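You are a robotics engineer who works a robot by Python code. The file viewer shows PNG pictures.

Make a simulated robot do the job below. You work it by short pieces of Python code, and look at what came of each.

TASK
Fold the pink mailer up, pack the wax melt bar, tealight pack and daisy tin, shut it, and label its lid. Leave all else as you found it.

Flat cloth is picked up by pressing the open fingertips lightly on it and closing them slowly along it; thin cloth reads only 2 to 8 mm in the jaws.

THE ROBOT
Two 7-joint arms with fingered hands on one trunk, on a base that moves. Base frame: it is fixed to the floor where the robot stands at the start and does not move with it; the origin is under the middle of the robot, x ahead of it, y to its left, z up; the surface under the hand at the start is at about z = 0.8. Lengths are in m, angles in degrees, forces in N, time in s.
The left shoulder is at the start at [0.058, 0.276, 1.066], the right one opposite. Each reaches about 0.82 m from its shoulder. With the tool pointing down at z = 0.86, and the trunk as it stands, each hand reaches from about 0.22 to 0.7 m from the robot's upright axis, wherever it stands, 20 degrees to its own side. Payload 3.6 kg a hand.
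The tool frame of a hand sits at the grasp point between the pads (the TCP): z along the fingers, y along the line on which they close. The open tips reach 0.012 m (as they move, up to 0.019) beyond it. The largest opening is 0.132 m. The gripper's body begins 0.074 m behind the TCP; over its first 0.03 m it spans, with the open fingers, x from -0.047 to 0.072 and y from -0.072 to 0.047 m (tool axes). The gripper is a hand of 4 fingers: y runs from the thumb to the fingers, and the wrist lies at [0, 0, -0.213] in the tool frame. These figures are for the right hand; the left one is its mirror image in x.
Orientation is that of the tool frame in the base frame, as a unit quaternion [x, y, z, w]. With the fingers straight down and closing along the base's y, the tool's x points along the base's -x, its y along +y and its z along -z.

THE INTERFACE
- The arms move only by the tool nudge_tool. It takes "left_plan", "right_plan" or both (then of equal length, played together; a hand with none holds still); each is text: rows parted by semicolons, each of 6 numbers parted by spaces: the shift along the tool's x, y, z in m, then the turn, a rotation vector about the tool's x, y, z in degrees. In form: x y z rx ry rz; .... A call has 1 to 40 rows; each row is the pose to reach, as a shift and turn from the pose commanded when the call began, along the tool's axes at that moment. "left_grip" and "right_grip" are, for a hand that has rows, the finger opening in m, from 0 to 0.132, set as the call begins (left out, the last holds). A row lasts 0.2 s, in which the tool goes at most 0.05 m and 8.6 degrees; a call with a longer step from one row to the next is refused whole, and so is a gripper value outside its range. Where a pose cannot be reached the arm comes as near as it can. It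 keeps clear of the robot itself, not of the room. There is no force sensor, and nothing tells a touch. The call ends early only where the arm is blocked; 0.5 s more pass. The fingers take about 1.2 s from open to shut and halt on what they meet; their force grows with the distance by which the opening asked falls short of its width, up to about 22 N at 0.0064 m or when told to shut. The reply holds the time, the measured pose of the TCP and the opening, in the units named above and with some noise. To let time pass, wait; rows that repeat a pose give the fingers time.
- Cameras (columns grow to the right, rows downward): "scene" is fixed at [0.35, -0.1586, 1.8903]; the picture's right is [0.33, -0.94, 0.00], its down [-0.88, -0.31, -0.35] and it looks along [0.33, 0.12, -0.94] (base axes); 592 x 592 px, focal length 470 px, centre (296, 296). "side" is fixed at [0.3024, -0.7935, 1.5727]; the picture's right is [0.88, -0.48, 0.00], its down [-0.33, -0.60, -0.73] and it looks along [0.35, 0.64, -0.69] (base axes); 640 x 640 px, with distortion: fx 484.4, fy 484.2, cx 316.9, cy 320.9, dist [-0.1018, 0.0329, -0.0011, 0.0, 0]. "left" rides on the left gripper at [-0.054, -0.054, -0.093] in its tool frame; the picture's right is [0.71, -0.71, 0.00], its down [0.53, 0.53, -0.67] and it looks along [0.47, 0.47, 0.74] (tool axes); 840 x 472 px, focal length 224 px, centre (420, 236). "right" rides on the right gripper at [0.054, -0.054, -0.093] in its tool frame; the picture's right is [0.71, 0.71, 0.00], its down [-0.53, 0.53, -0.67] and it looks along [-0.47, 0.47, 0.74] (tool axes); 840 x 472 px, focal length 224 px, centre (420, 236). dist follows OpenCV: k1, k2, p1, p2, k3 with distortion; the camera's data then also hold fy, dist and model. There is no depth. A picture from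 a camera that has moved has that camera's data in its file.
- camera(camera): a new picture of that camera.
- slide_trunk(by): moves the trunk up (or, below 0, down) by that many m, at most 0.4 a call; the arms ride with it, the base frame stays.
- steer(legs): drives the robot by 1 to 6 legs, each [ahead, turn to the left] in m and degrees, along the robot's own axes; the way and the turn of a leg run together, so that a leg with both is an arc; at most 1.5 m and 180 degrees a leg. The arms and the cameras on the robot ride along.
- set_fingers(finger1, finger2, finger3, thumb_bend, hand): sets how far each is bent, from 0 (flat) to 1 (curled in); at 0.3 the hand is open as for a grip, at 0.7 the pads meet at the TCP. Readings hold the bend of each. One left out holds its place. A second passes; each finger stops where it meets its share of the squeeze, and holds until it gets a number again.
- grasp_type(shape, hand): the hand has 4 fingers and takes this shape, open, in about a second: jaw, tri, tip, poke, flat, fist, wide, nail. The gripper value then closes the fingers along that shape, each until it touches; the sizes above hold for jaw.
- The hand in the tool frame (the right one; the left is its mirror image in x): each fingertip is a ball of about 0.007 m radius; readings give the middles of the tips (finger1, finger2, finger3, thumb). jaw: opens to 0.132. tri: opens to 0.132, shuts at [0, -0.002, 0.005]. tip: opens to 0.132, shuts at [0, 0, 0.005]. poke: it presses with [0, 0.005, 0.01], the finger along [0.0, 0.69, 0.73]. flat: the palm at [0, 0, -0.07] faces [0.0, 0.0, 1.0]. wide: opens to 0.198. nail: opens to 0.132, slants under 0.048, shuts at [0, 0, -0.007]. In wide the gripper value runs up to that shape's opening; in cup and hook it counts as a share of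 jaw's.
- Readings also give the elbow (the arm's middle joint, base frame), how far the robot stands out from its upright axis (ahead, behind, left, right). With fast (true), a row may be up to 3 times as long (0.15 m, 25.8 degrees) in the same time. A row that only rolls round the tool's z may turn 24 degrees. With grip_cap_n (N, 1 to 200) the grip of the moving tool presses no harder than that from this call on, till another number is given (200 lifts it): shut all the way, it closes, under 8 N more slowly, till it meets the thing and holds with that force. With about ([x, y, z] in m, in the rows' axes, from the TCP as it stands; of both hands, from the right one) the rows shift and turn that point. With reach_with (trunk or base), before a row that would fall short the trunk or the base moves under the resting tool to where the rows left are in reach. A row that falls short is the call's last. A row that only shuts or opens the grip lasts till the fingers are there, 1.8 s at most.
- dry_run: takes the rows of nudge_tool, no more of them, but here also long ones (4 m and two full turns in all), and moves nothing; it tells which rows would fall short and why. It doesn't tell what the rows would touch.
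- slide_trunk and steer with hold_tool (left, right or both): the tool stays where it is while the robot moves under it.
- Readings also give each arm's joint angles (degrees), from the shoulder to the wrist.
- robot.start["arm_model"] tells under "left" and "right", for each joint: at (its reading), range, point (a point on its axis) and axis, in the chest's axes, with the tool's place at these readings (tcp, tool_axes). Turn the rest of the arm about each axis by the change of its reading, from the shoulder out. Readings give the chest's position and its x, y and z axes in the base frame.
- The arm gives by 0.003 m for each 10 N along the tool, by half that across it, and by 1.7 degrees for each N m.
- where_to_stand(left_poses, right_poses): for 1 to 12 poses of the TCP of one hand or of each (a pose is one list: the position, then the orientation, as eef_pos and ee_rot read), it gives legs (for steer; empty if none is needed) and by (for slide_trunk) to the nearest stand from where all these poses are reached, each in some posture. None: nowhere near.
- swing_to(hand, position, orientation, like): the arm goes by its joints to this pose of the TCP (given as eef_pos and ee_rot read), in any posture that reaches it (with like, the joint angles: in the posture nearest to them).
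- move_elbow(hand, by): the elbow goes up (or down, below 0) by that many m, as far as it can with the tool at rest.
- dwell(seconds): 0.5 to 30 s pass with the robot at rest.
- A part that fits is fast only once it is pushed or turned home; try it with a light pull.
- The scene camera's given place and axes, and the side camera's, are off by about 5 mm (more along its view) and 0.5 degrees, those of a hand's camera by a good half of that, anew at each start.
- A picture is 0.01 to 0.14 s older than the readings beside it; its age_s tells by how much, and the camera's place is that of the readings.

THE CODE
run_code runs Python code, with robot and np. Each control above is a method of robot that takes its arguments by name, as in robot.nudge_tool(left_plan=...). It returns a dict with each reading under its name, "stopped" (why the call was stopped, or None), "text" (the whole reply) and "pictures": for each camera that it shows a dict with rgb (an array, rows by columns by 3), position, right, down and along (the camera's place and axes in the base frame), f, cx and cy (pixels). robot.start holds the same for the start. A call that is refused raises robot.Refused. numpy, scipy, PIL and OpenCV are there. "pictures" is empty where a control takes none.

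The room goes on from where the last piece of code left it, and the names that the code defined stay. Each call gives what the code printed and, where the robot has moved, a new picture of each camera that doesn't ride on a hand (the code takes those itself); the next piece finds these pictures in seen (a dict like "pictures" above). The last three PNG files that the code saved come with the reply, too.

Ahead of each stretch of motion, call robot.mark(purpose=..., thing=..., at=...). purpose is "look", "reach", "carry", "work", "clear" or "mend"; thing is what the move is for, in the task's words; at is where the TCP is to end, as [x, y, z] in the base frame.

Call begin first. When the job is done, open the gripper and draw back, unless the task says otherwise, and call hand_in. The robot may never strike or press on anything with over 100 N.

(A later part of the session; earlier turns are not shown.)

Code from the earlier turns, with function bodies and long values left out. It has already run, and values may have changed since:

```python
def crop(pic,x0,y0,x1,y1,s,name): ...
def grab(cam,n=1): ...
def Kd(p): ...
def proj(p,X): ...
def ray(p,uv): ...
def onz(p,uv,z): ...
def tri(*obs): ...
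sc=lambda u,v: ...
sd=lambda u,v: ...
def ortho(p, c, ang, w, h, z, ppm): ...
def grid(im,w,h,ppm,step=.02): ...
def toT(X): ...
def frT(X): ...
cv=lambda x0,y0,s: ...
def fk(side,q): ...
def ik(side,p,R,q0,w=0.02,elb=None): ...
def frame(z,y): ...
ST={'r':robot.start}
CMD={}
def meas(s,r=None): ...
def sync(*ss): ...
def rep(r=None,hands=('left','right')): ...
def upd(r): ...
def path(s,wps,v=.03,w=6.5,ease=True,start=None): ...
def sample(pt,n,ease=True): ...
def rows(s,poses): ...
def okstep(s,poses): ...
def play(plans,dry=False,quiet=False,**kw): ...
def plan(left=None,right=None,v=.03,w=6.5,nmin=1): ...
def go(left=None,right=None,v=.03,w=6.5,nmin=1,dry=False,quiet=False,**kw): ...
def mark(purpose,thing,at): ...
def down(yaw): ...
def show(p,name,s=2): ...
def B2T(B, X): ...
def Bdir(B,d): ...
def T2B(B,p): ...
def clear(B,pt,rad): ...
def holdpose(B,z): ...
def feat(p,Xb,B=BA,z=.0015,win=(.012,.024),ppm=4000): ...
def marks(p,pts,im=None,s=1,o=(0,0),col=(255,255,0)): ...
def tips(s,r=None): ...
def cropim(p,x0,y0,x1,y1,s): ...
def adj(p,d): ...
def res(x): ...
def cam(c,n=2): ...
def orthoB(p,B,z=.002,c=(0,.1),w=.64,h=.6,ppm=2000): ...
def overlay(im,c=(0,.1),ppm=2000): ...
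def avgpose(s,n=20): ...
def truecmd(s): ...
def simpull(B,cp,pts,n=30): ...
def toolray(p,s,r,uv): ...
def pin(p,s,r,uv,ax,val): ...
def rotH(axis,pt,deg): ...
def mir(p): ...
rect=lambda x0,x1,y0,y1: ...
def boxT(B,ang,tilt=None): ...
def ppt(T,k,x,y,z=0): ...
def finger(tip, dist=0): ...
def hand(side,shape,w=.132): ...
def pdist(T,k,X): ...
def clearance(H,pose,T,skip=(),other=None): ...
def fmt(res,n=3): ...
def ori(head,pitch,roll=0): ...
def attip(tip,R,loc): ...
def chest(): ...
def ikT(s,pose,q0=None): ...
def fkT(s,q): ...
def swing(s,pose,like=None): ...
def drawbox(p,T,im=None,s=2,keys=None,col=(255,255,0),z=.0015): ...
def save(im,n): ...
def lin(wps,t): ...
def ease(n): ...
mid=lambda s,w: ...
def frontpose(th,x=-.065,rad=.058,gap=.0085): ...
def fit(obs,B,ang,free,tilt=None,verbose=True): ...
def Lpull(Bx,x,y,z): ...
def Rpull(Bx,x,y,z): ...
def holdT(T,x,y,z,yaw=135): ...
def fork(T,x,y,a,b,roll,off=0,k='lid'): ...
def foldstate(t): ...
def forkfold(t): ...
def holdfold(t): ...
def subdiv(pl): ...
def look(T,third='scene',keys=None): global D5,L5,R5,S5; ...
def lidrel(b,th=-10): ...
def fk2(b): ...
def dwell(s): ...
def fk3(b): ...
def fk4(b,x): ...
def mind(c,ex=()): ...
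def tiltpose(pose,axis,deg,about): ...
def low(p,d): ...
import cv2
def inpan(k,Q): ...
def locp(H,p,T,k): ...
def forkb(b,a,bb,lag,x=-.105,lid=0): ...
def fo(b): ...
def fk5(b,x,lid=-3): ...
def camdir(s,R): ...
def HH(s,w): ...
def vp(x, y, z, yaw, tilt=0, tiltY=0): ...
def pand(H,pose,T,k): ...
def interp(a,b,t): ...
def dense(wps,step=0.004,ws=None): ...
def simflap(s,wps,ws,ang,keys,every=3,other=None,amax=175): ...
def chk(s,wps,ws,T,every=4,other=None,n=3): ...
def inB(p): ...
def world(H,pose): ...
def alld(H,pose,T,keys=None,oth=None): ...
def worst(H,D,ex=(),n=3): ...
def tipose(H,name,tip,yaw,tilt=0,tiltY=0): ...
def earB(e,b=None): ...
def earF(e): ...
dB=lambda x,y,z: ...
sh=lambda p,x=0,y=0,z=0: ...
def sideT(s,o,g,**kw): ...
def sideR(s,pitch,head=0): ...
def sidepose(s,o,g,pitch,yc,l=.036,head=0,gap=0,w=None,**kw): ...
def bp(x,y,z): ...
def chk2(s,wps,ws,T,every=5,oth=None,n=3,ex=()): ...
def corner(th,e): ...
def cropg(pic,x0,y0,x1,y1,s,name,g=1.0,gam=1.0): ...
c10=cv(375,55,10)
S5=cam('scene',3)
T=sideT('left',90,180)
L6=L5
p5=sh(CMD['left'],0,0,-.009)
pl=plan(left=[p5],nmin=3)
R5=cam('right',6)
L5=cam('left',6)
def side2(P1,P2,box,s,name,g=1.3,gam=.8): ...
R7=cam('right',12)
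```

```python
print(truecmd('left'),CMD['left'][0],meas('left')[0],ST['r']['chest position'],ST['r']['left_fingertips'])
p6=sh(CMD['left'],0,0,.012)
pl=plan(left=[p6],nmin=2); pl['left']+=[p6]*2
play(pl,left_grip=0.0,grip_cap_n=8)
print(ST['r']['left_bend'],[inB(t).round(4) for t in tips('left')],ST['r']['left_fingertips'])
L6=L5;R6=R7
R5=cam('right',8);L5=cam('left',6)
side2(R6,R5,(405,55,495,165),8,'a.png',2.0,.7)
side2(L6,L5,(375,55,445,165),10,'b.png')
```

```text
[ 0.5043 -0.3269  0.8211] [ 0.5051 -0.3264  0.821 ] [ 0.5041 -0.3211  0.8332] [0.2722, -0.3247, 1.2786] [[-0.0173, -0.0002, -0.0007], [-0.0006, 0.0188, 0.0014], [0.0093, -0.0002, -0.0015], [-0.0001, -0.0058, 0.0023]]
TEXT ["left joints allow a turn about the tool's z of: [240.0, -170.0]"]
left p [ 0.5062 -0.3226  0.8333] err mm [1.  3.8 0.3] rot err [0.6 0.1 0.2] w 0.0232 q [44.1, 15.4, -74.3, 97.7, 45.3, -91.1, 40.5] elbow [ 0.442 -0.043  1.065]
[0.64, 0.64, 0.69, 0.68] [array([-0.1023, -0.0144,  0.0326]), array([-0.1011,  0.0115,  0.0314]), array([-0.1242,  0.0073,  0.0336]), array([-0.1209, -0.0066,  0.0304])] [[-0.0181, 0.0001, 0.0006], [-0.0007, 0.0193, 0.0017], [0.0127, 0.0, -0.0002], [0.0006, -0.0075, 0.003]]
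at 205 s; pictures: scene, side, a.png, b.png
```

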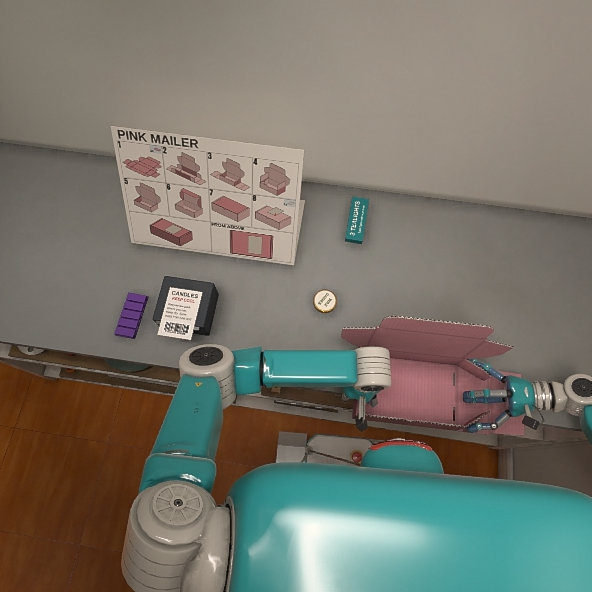

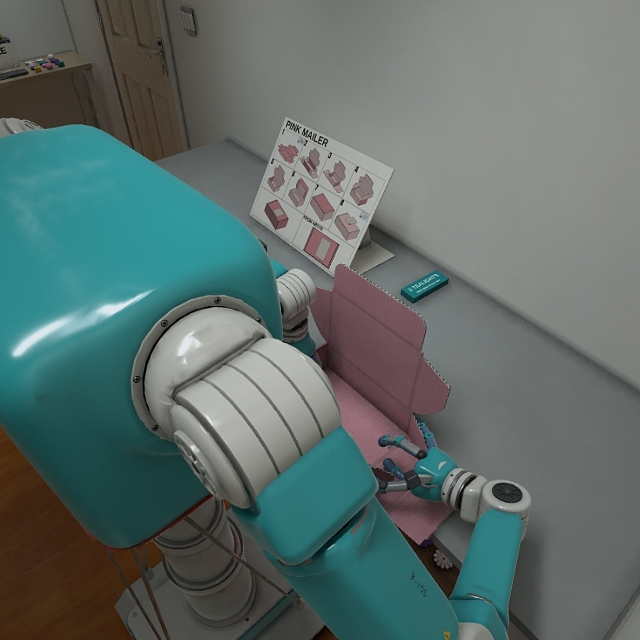

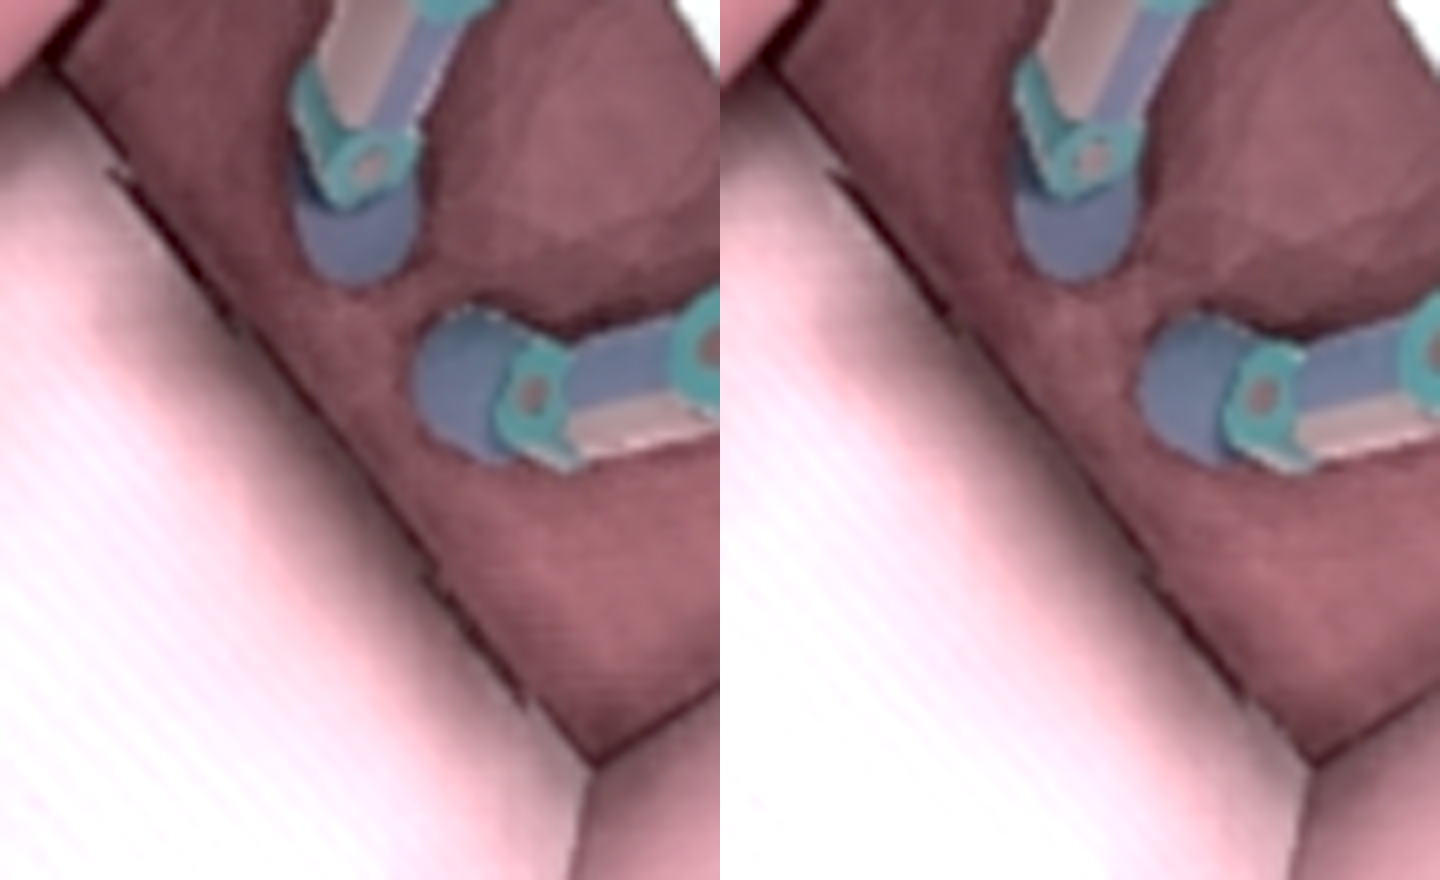

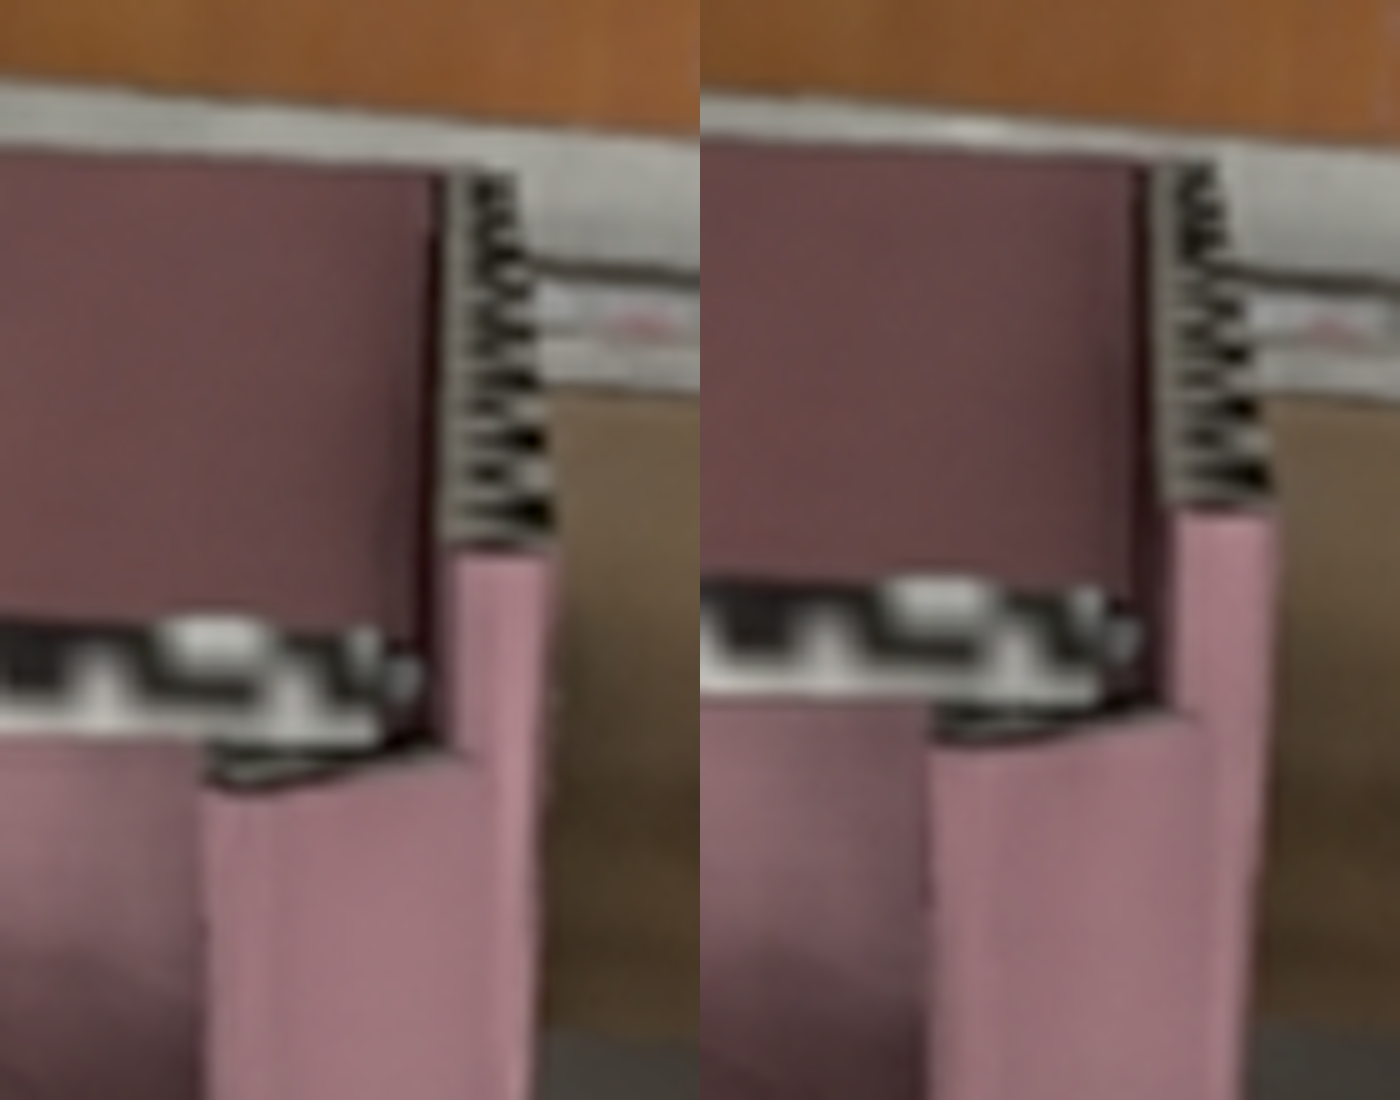

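```python
p7=sh(CMD['left'],0,0,-.009)
pl=plan(left=[p7],nmin=3); play(pl)
print(ST['r']['left_bend'],[inB(t).round(4) for t in tips('left')],ST['r']['left_fingertips'])
L6=L5;R6=R5
R5=cam('right',8);L5=cam('left',6)
side2(R6,R5,(405,55,495,165),8,'a.png',2.0,.7)
side2(L6,L5,(375,55,445,165),10,'b.png')
```

```text
TEXT ["left joints allow a turn about the tool's z of: [240.0, -170.0]"]
left p [ 0.5059 -0.3221  0.8263] err mm [0.7 4.3 2.3] rot err [ 0.6 -0.   0.2] w 0.0247 q [43.7, 15.2, -74.8, 96.6, 44.7, -90.1, 40.0] elbow [ 0.444 -0.042  1.062]
[0.64, 0.63, 0.68, 0.67] [array([-0.1029, -0.0147,  0.0255]), array([-0.1002,  0.0127,  0.0239]), array([-0.1262,  0.0073,  0.0259]), array([-0.1211, -0.0073,  0.0233])] [[-0.0181, 0.0001, 0.0006], [-0.0007, 0.0214, 0.0023], [0.0139, -0.0008, 0.0005], [0.0, -0.0075, 0.0031]]
at 206 s; pictures: scene, side, a.png, b.png
```

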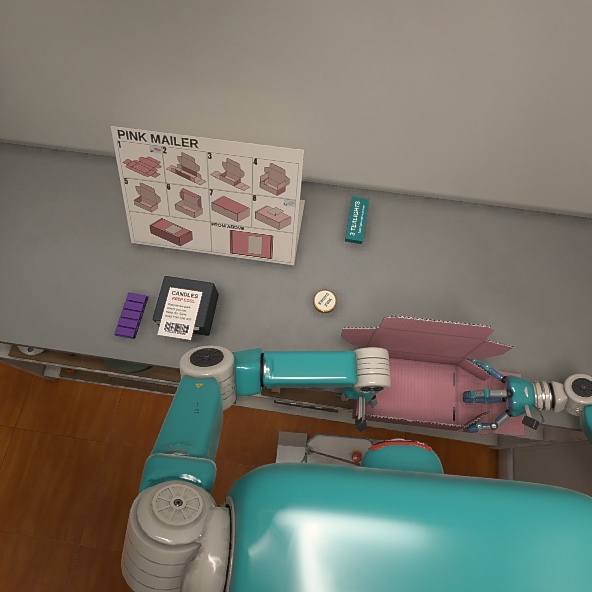

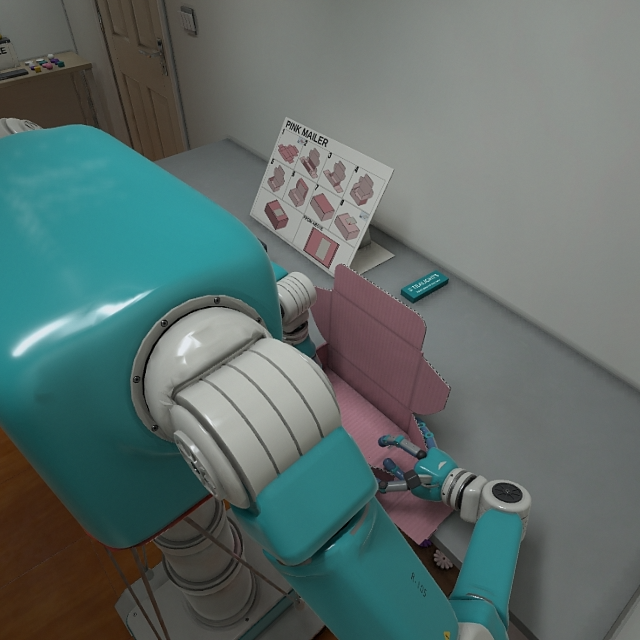

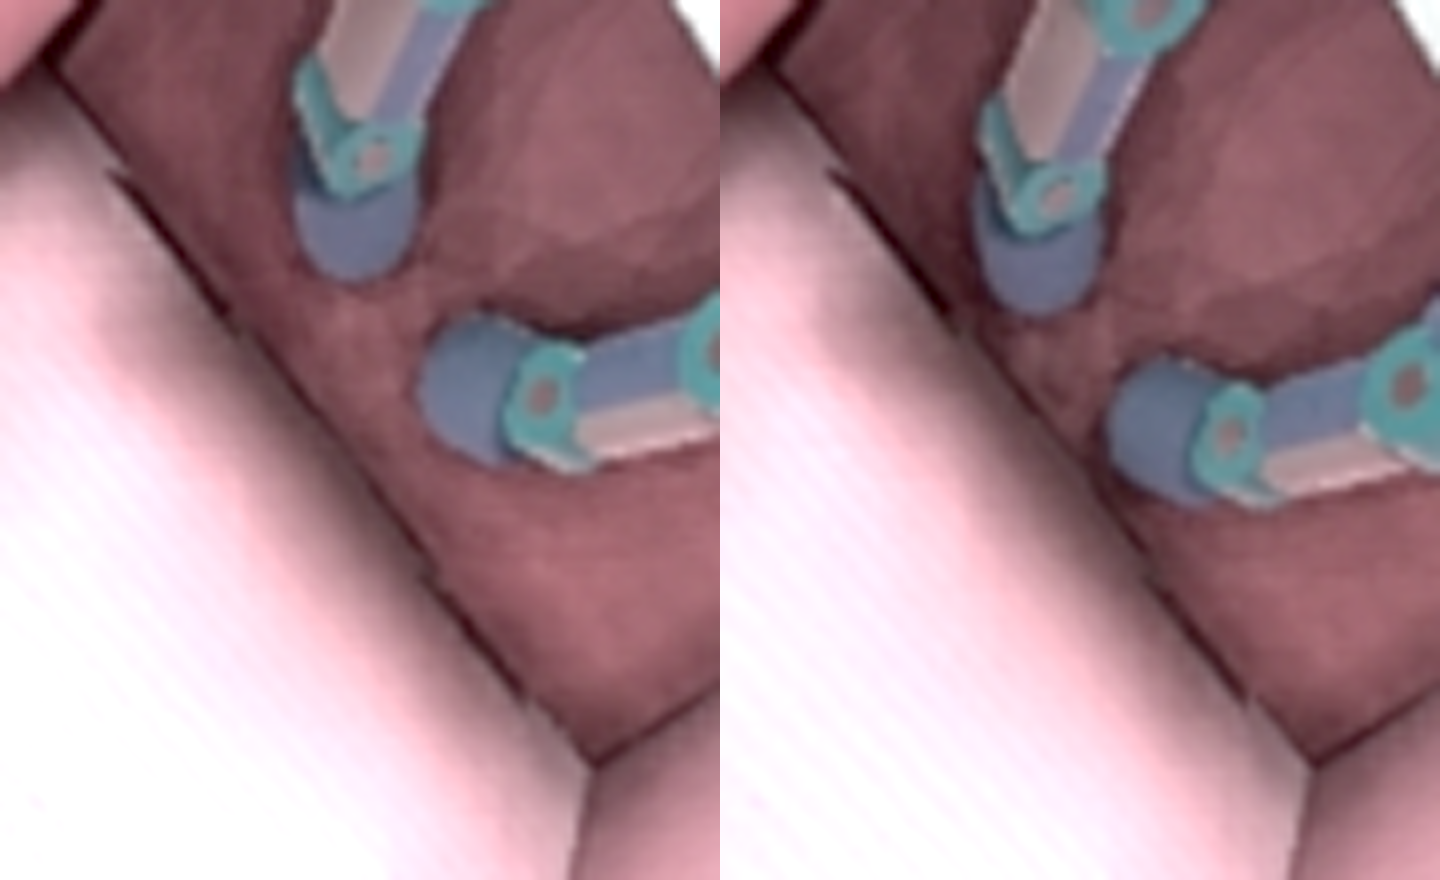

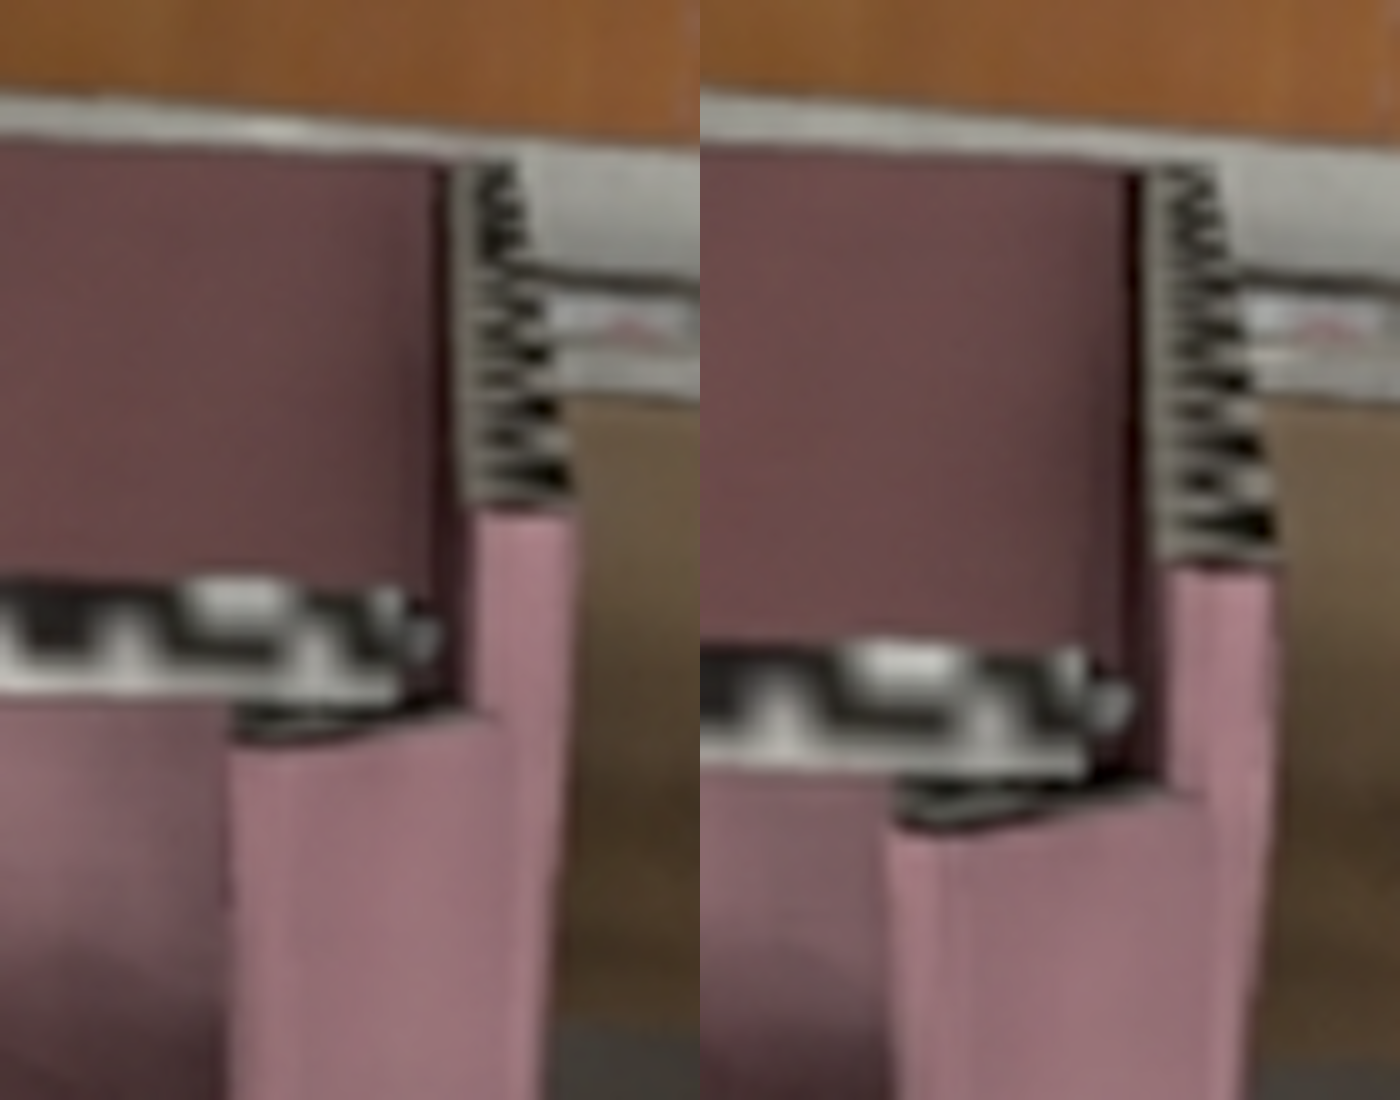

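```python
p8=sh(CMD['left'],0,0,.003)
mark('work','tabs of the left inner wall',p8[0])
play({'left':[p8]*3},left_grip=0.031,grip_cap_n=200)
print(ST['r']['left_bend'],[inB(t).round(4) for t in tips('left')],ST['r']['left_fingertips'])
L6=L5;R6=R5
R5=cam('right',8);L5=cam('left',6)
side2(R6,R5,(405,45,505,165),8,'a.png',2.0,.7)
side2(L6,L5,(365,55,465,300),5,'b.png')
```

```text
TEXT ["left joints allow a turn about the tool's z of: [240.0, -170.0]"]
left p [ 0.5059 -0.3241  0.8273] err mm [0.8 2.3 0.3] rot err [ 0.4 -0.2  0. ] w 0.0298 q [43.6, 15.1, -74.8, 96.7, 44.6, -90.0, 40.2] elbow [ 0.444 -0.042  1.062]
[0.62, 0.61, 0.67, 0.65] [array([-0.0973, -0.0178,  0.0254]), array([-0.0974,  0.0155,  0.0255]), array([-0.1242,  0.0084,  0.0266]), array([-0.1213, -0.0098,  0.0244])] [[-0.0227, 0.0005, 0.0017], [0.0009, 0.024, 0.0018], [0.0148, 0.0, 0.0008], [-0.0001, -0.0108, 0.0029]]
at 207 s; pictures: scene, side, a.png, b.png
```

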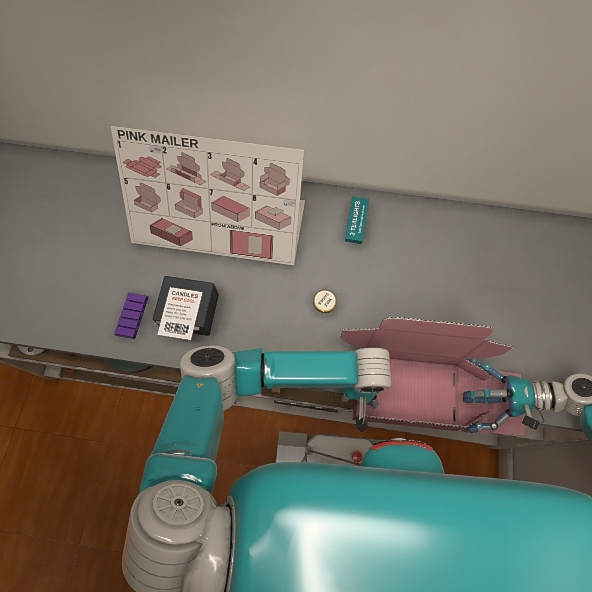

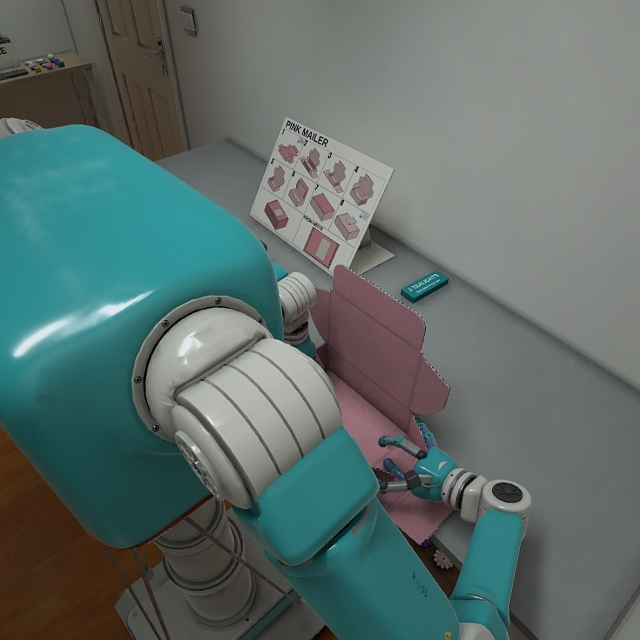

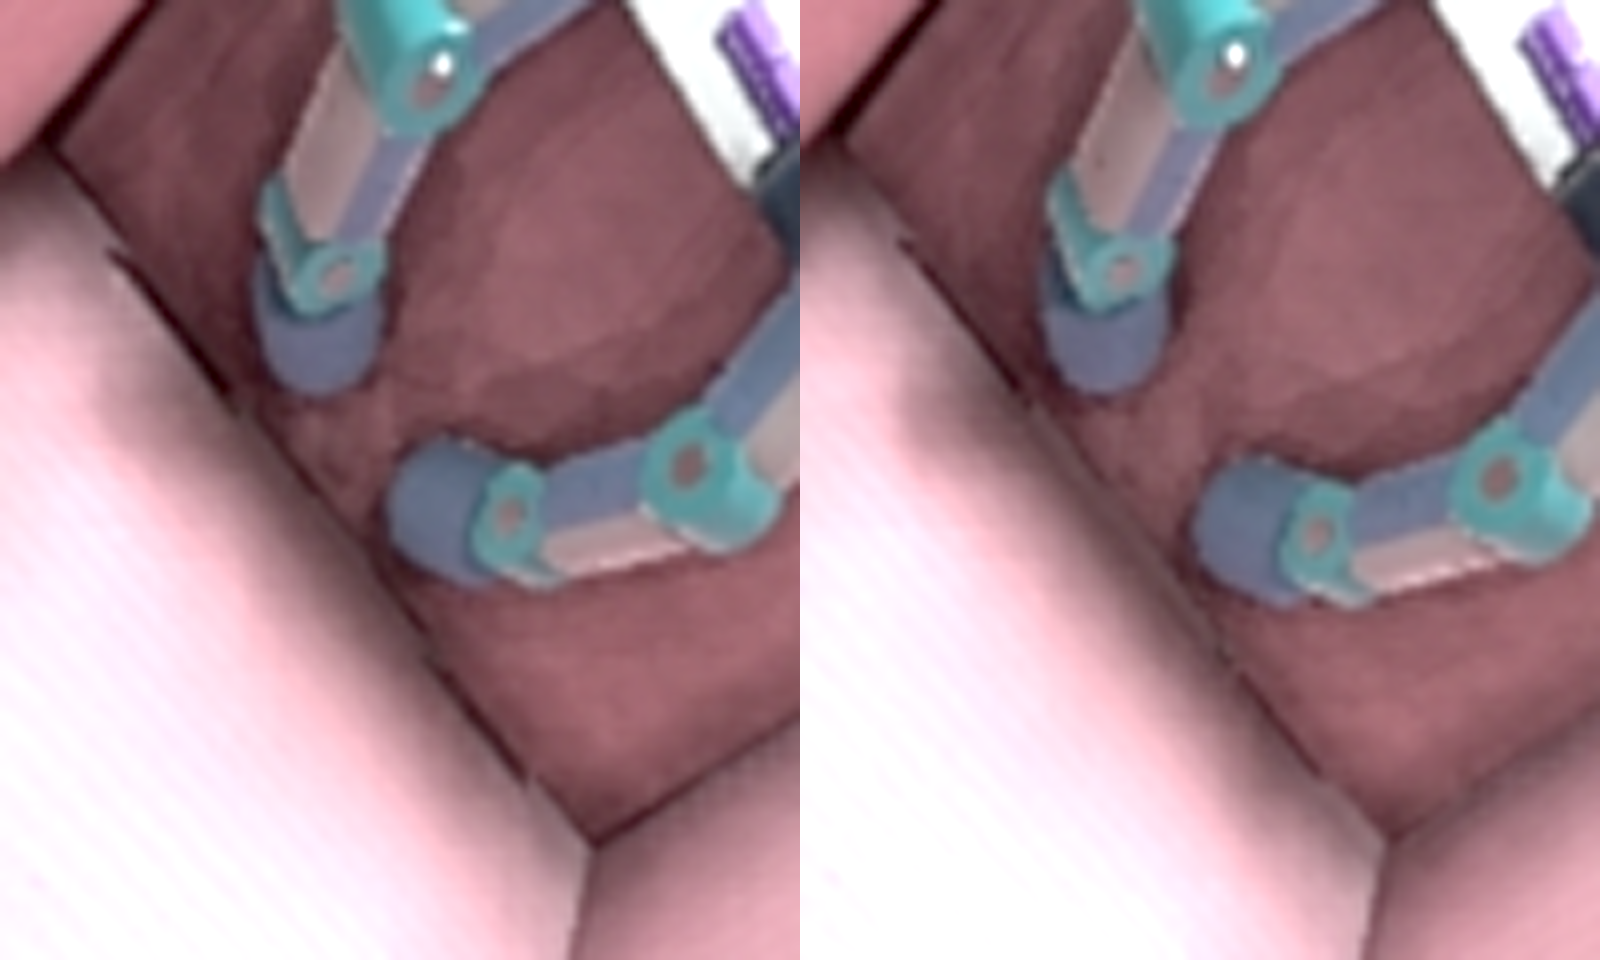

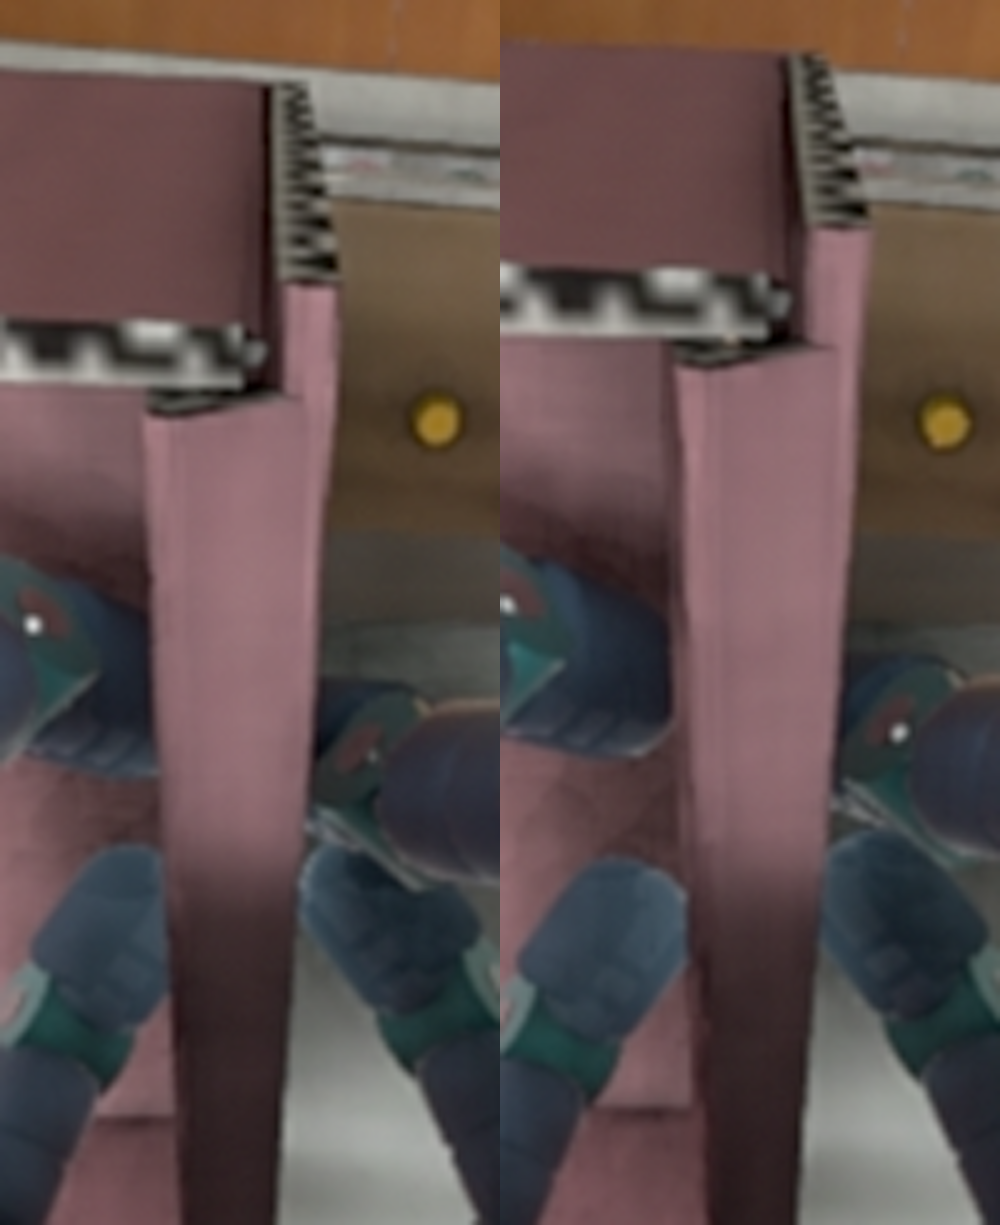

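```python
p9=sh(CMD['left'],0,0,.016)
play(plan(left=[p9],nmin=3),left_grip=0.042)
print(ST['r']['left_bend'],[inB(t).round(4) for t in tips('left')],ST['r']['left_fingertips'])
L6=L5;R6=R5
R5=cam('right',8);L5=cam('left',6)
side2(R6,R5,(405,45,505,165),8,'a.png',2.0,.7)
side2(L6,L5,(365,55,465,300),5,'b.png')
```

```text
TEXT ["left joints allow a turn about the tool's z of: [240.0, -170.0]"]
left p [ 0.5041 -0.3275  0.8414] err mm [-1.1 -1.1 -1.6] rot err [-0.1 -0.   0.2] w 0.0496 q [44.4, 15.3, -73.7, 99.0, 45.7, -92.0, 41.2] elbow [ 0.445 -0.043  1.067]
[0.51, 0.49, 0.58, 0.57] [array([-0.0836, -0.0307,  0.0366]), array([-0.0813,  0.0253,  0.0359]), array([-0.1297,  0.0151,  0.0359]), array([-0.13  , -0.0243,  0.0368])] [[-0.0378, 0.0001, 0.0048], [0.0001, 0.0414, 0.0056], [0.0272, 0.0001, 0.0055], [-0.0003, -0.0281, 0.0046]]
at 209 s; pictures: scene, side, a.png, b.png
```

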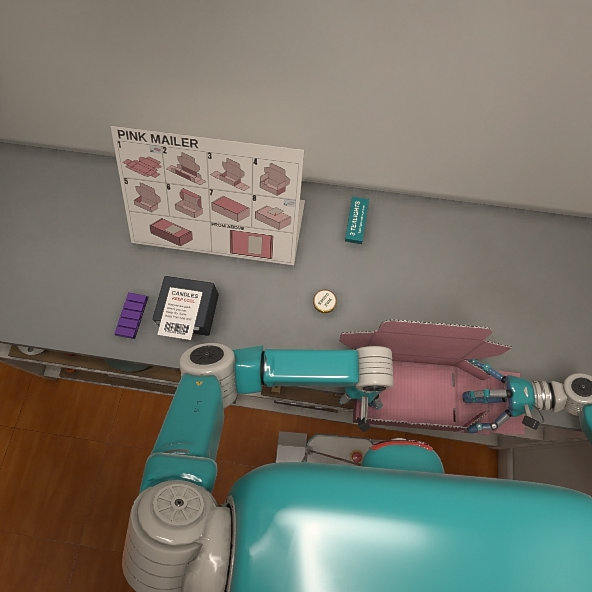

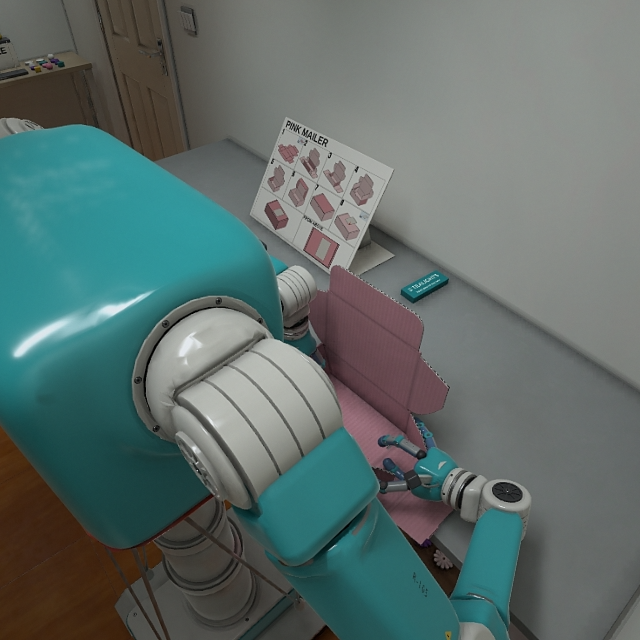

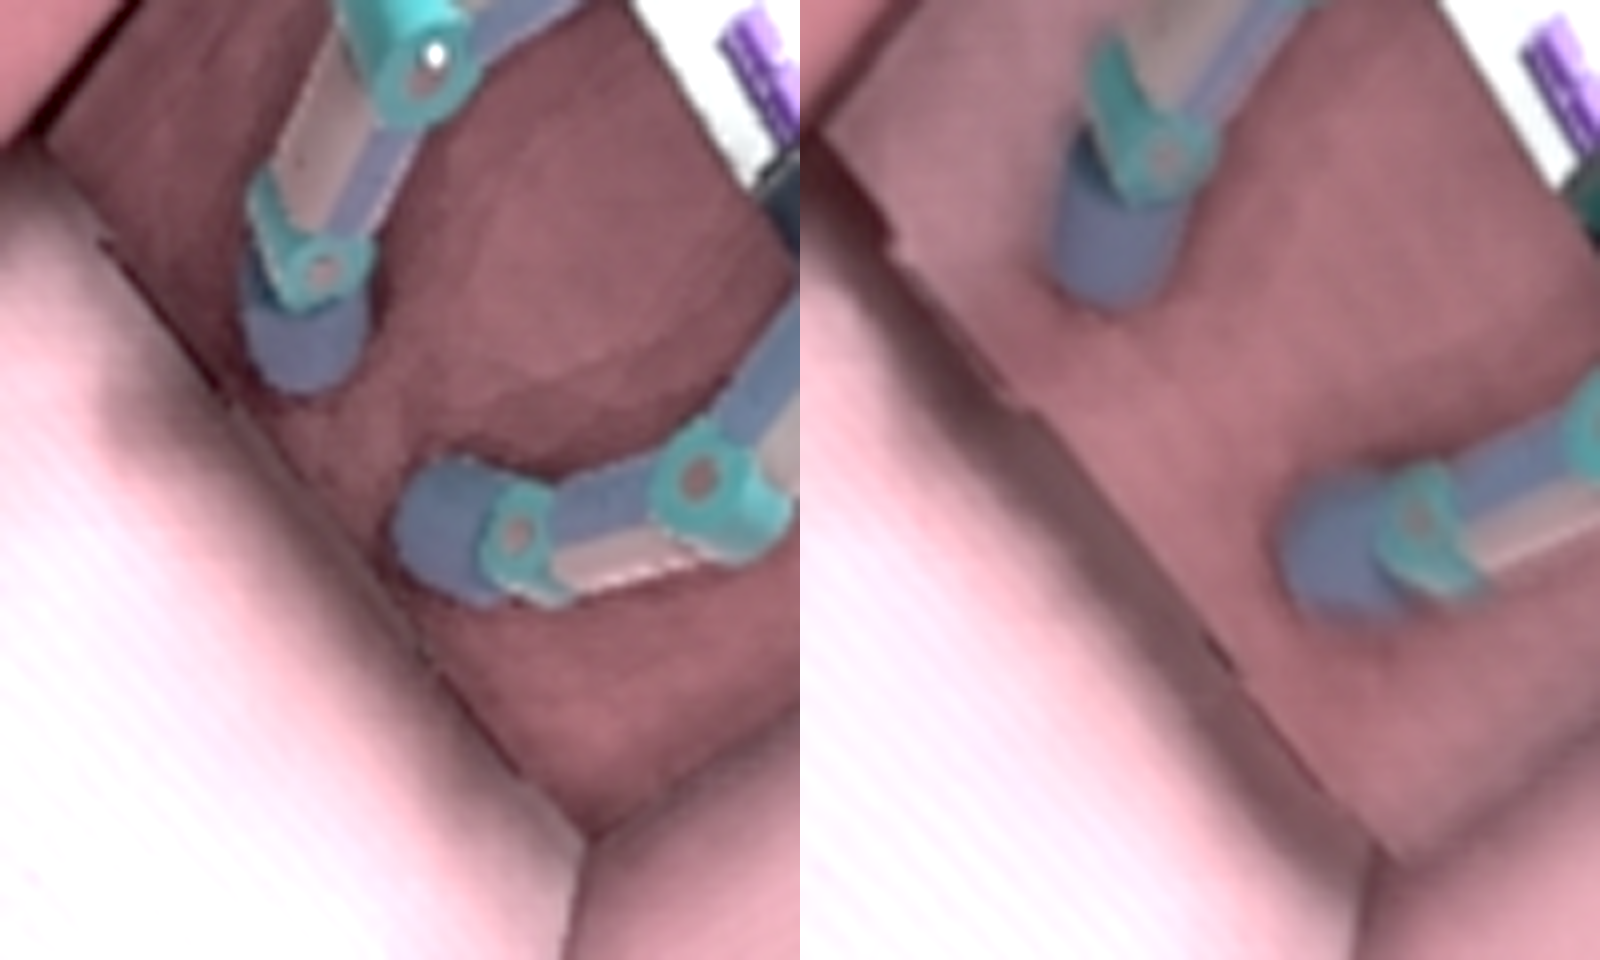

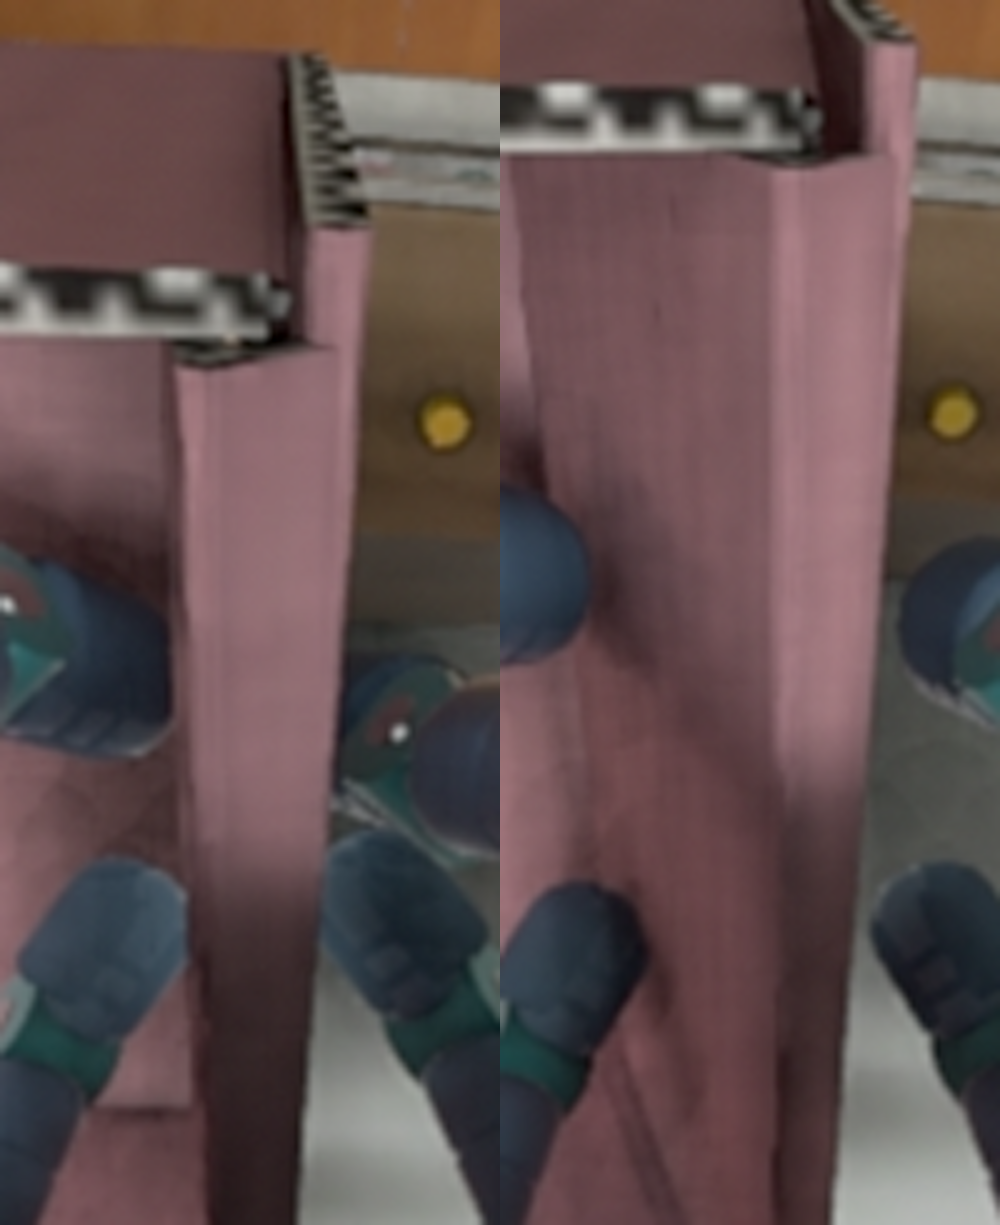

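```python
p10=vp(-.1115,-.002,.060,45)
mark('mend','tabs of the left inner wall',p10[0])
play(plan(left=[p10],nmin=2))
play({'left':[p10]*6},left_grip=0.0)
print(ST['r']['left_bend'],[inB(t).round(4) for t in tips('left')],ST['r']['left_fingertips'])
L6=L5;R6=R5
R5=cam('right',4);L5=cam('left',4)
side2(R6,R5,(405,45,505,165),8,'a.png',2.0,.7)
side2(L6,L5,(365,30,465,300),5,'b.png')
```

```text
TEXT ["left joints allow a turn about the tool's z of: [240.0, -170.0]"]
left p [ 0.506  -0.3259  0.8589] err mm [-0.1  0.5 -1.1] rot err [-0.1 -0.1  0.2] w 0.0424 q [45.4, 15.9, -72.4, 101.2, 47.0, -94.2, 41.8] elbow [ 0.45  -0.043  1.07 ]
TEXT ["left joints allow a turn about the tool's z of: [240.0, -170.0]"]
left p [ 0.506  -0.3231  0.8579] err mm [-0.1  3.2 -2.1] rot err [ 0.2 -0.2  0.3] w 0.0234 q [45.3, 16.0, -72.4, 101.2, 46.9, -94.3, 41.9] elbow [ 0.446 -0.042  1.07 ]
[0.66, 0.66, 0.7, 0.66] [array([-0.103 , -0.0141,  0.0561]), array([-0.1032,  0.0099,  0.0554]), array([-0.1209,  0.0048,  0.0561]), array([-0.1206, -0.0071,  0.0572])] [[-0.0169, -0.0004, 0.0017], [0.0001, 0.0165, 0.0025], [0.0091, 0.0005, 0.0018], [0.0005, -0.0078, 0.0007]]
at 212 s; pictures: scene, side, a.png, b.png
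```

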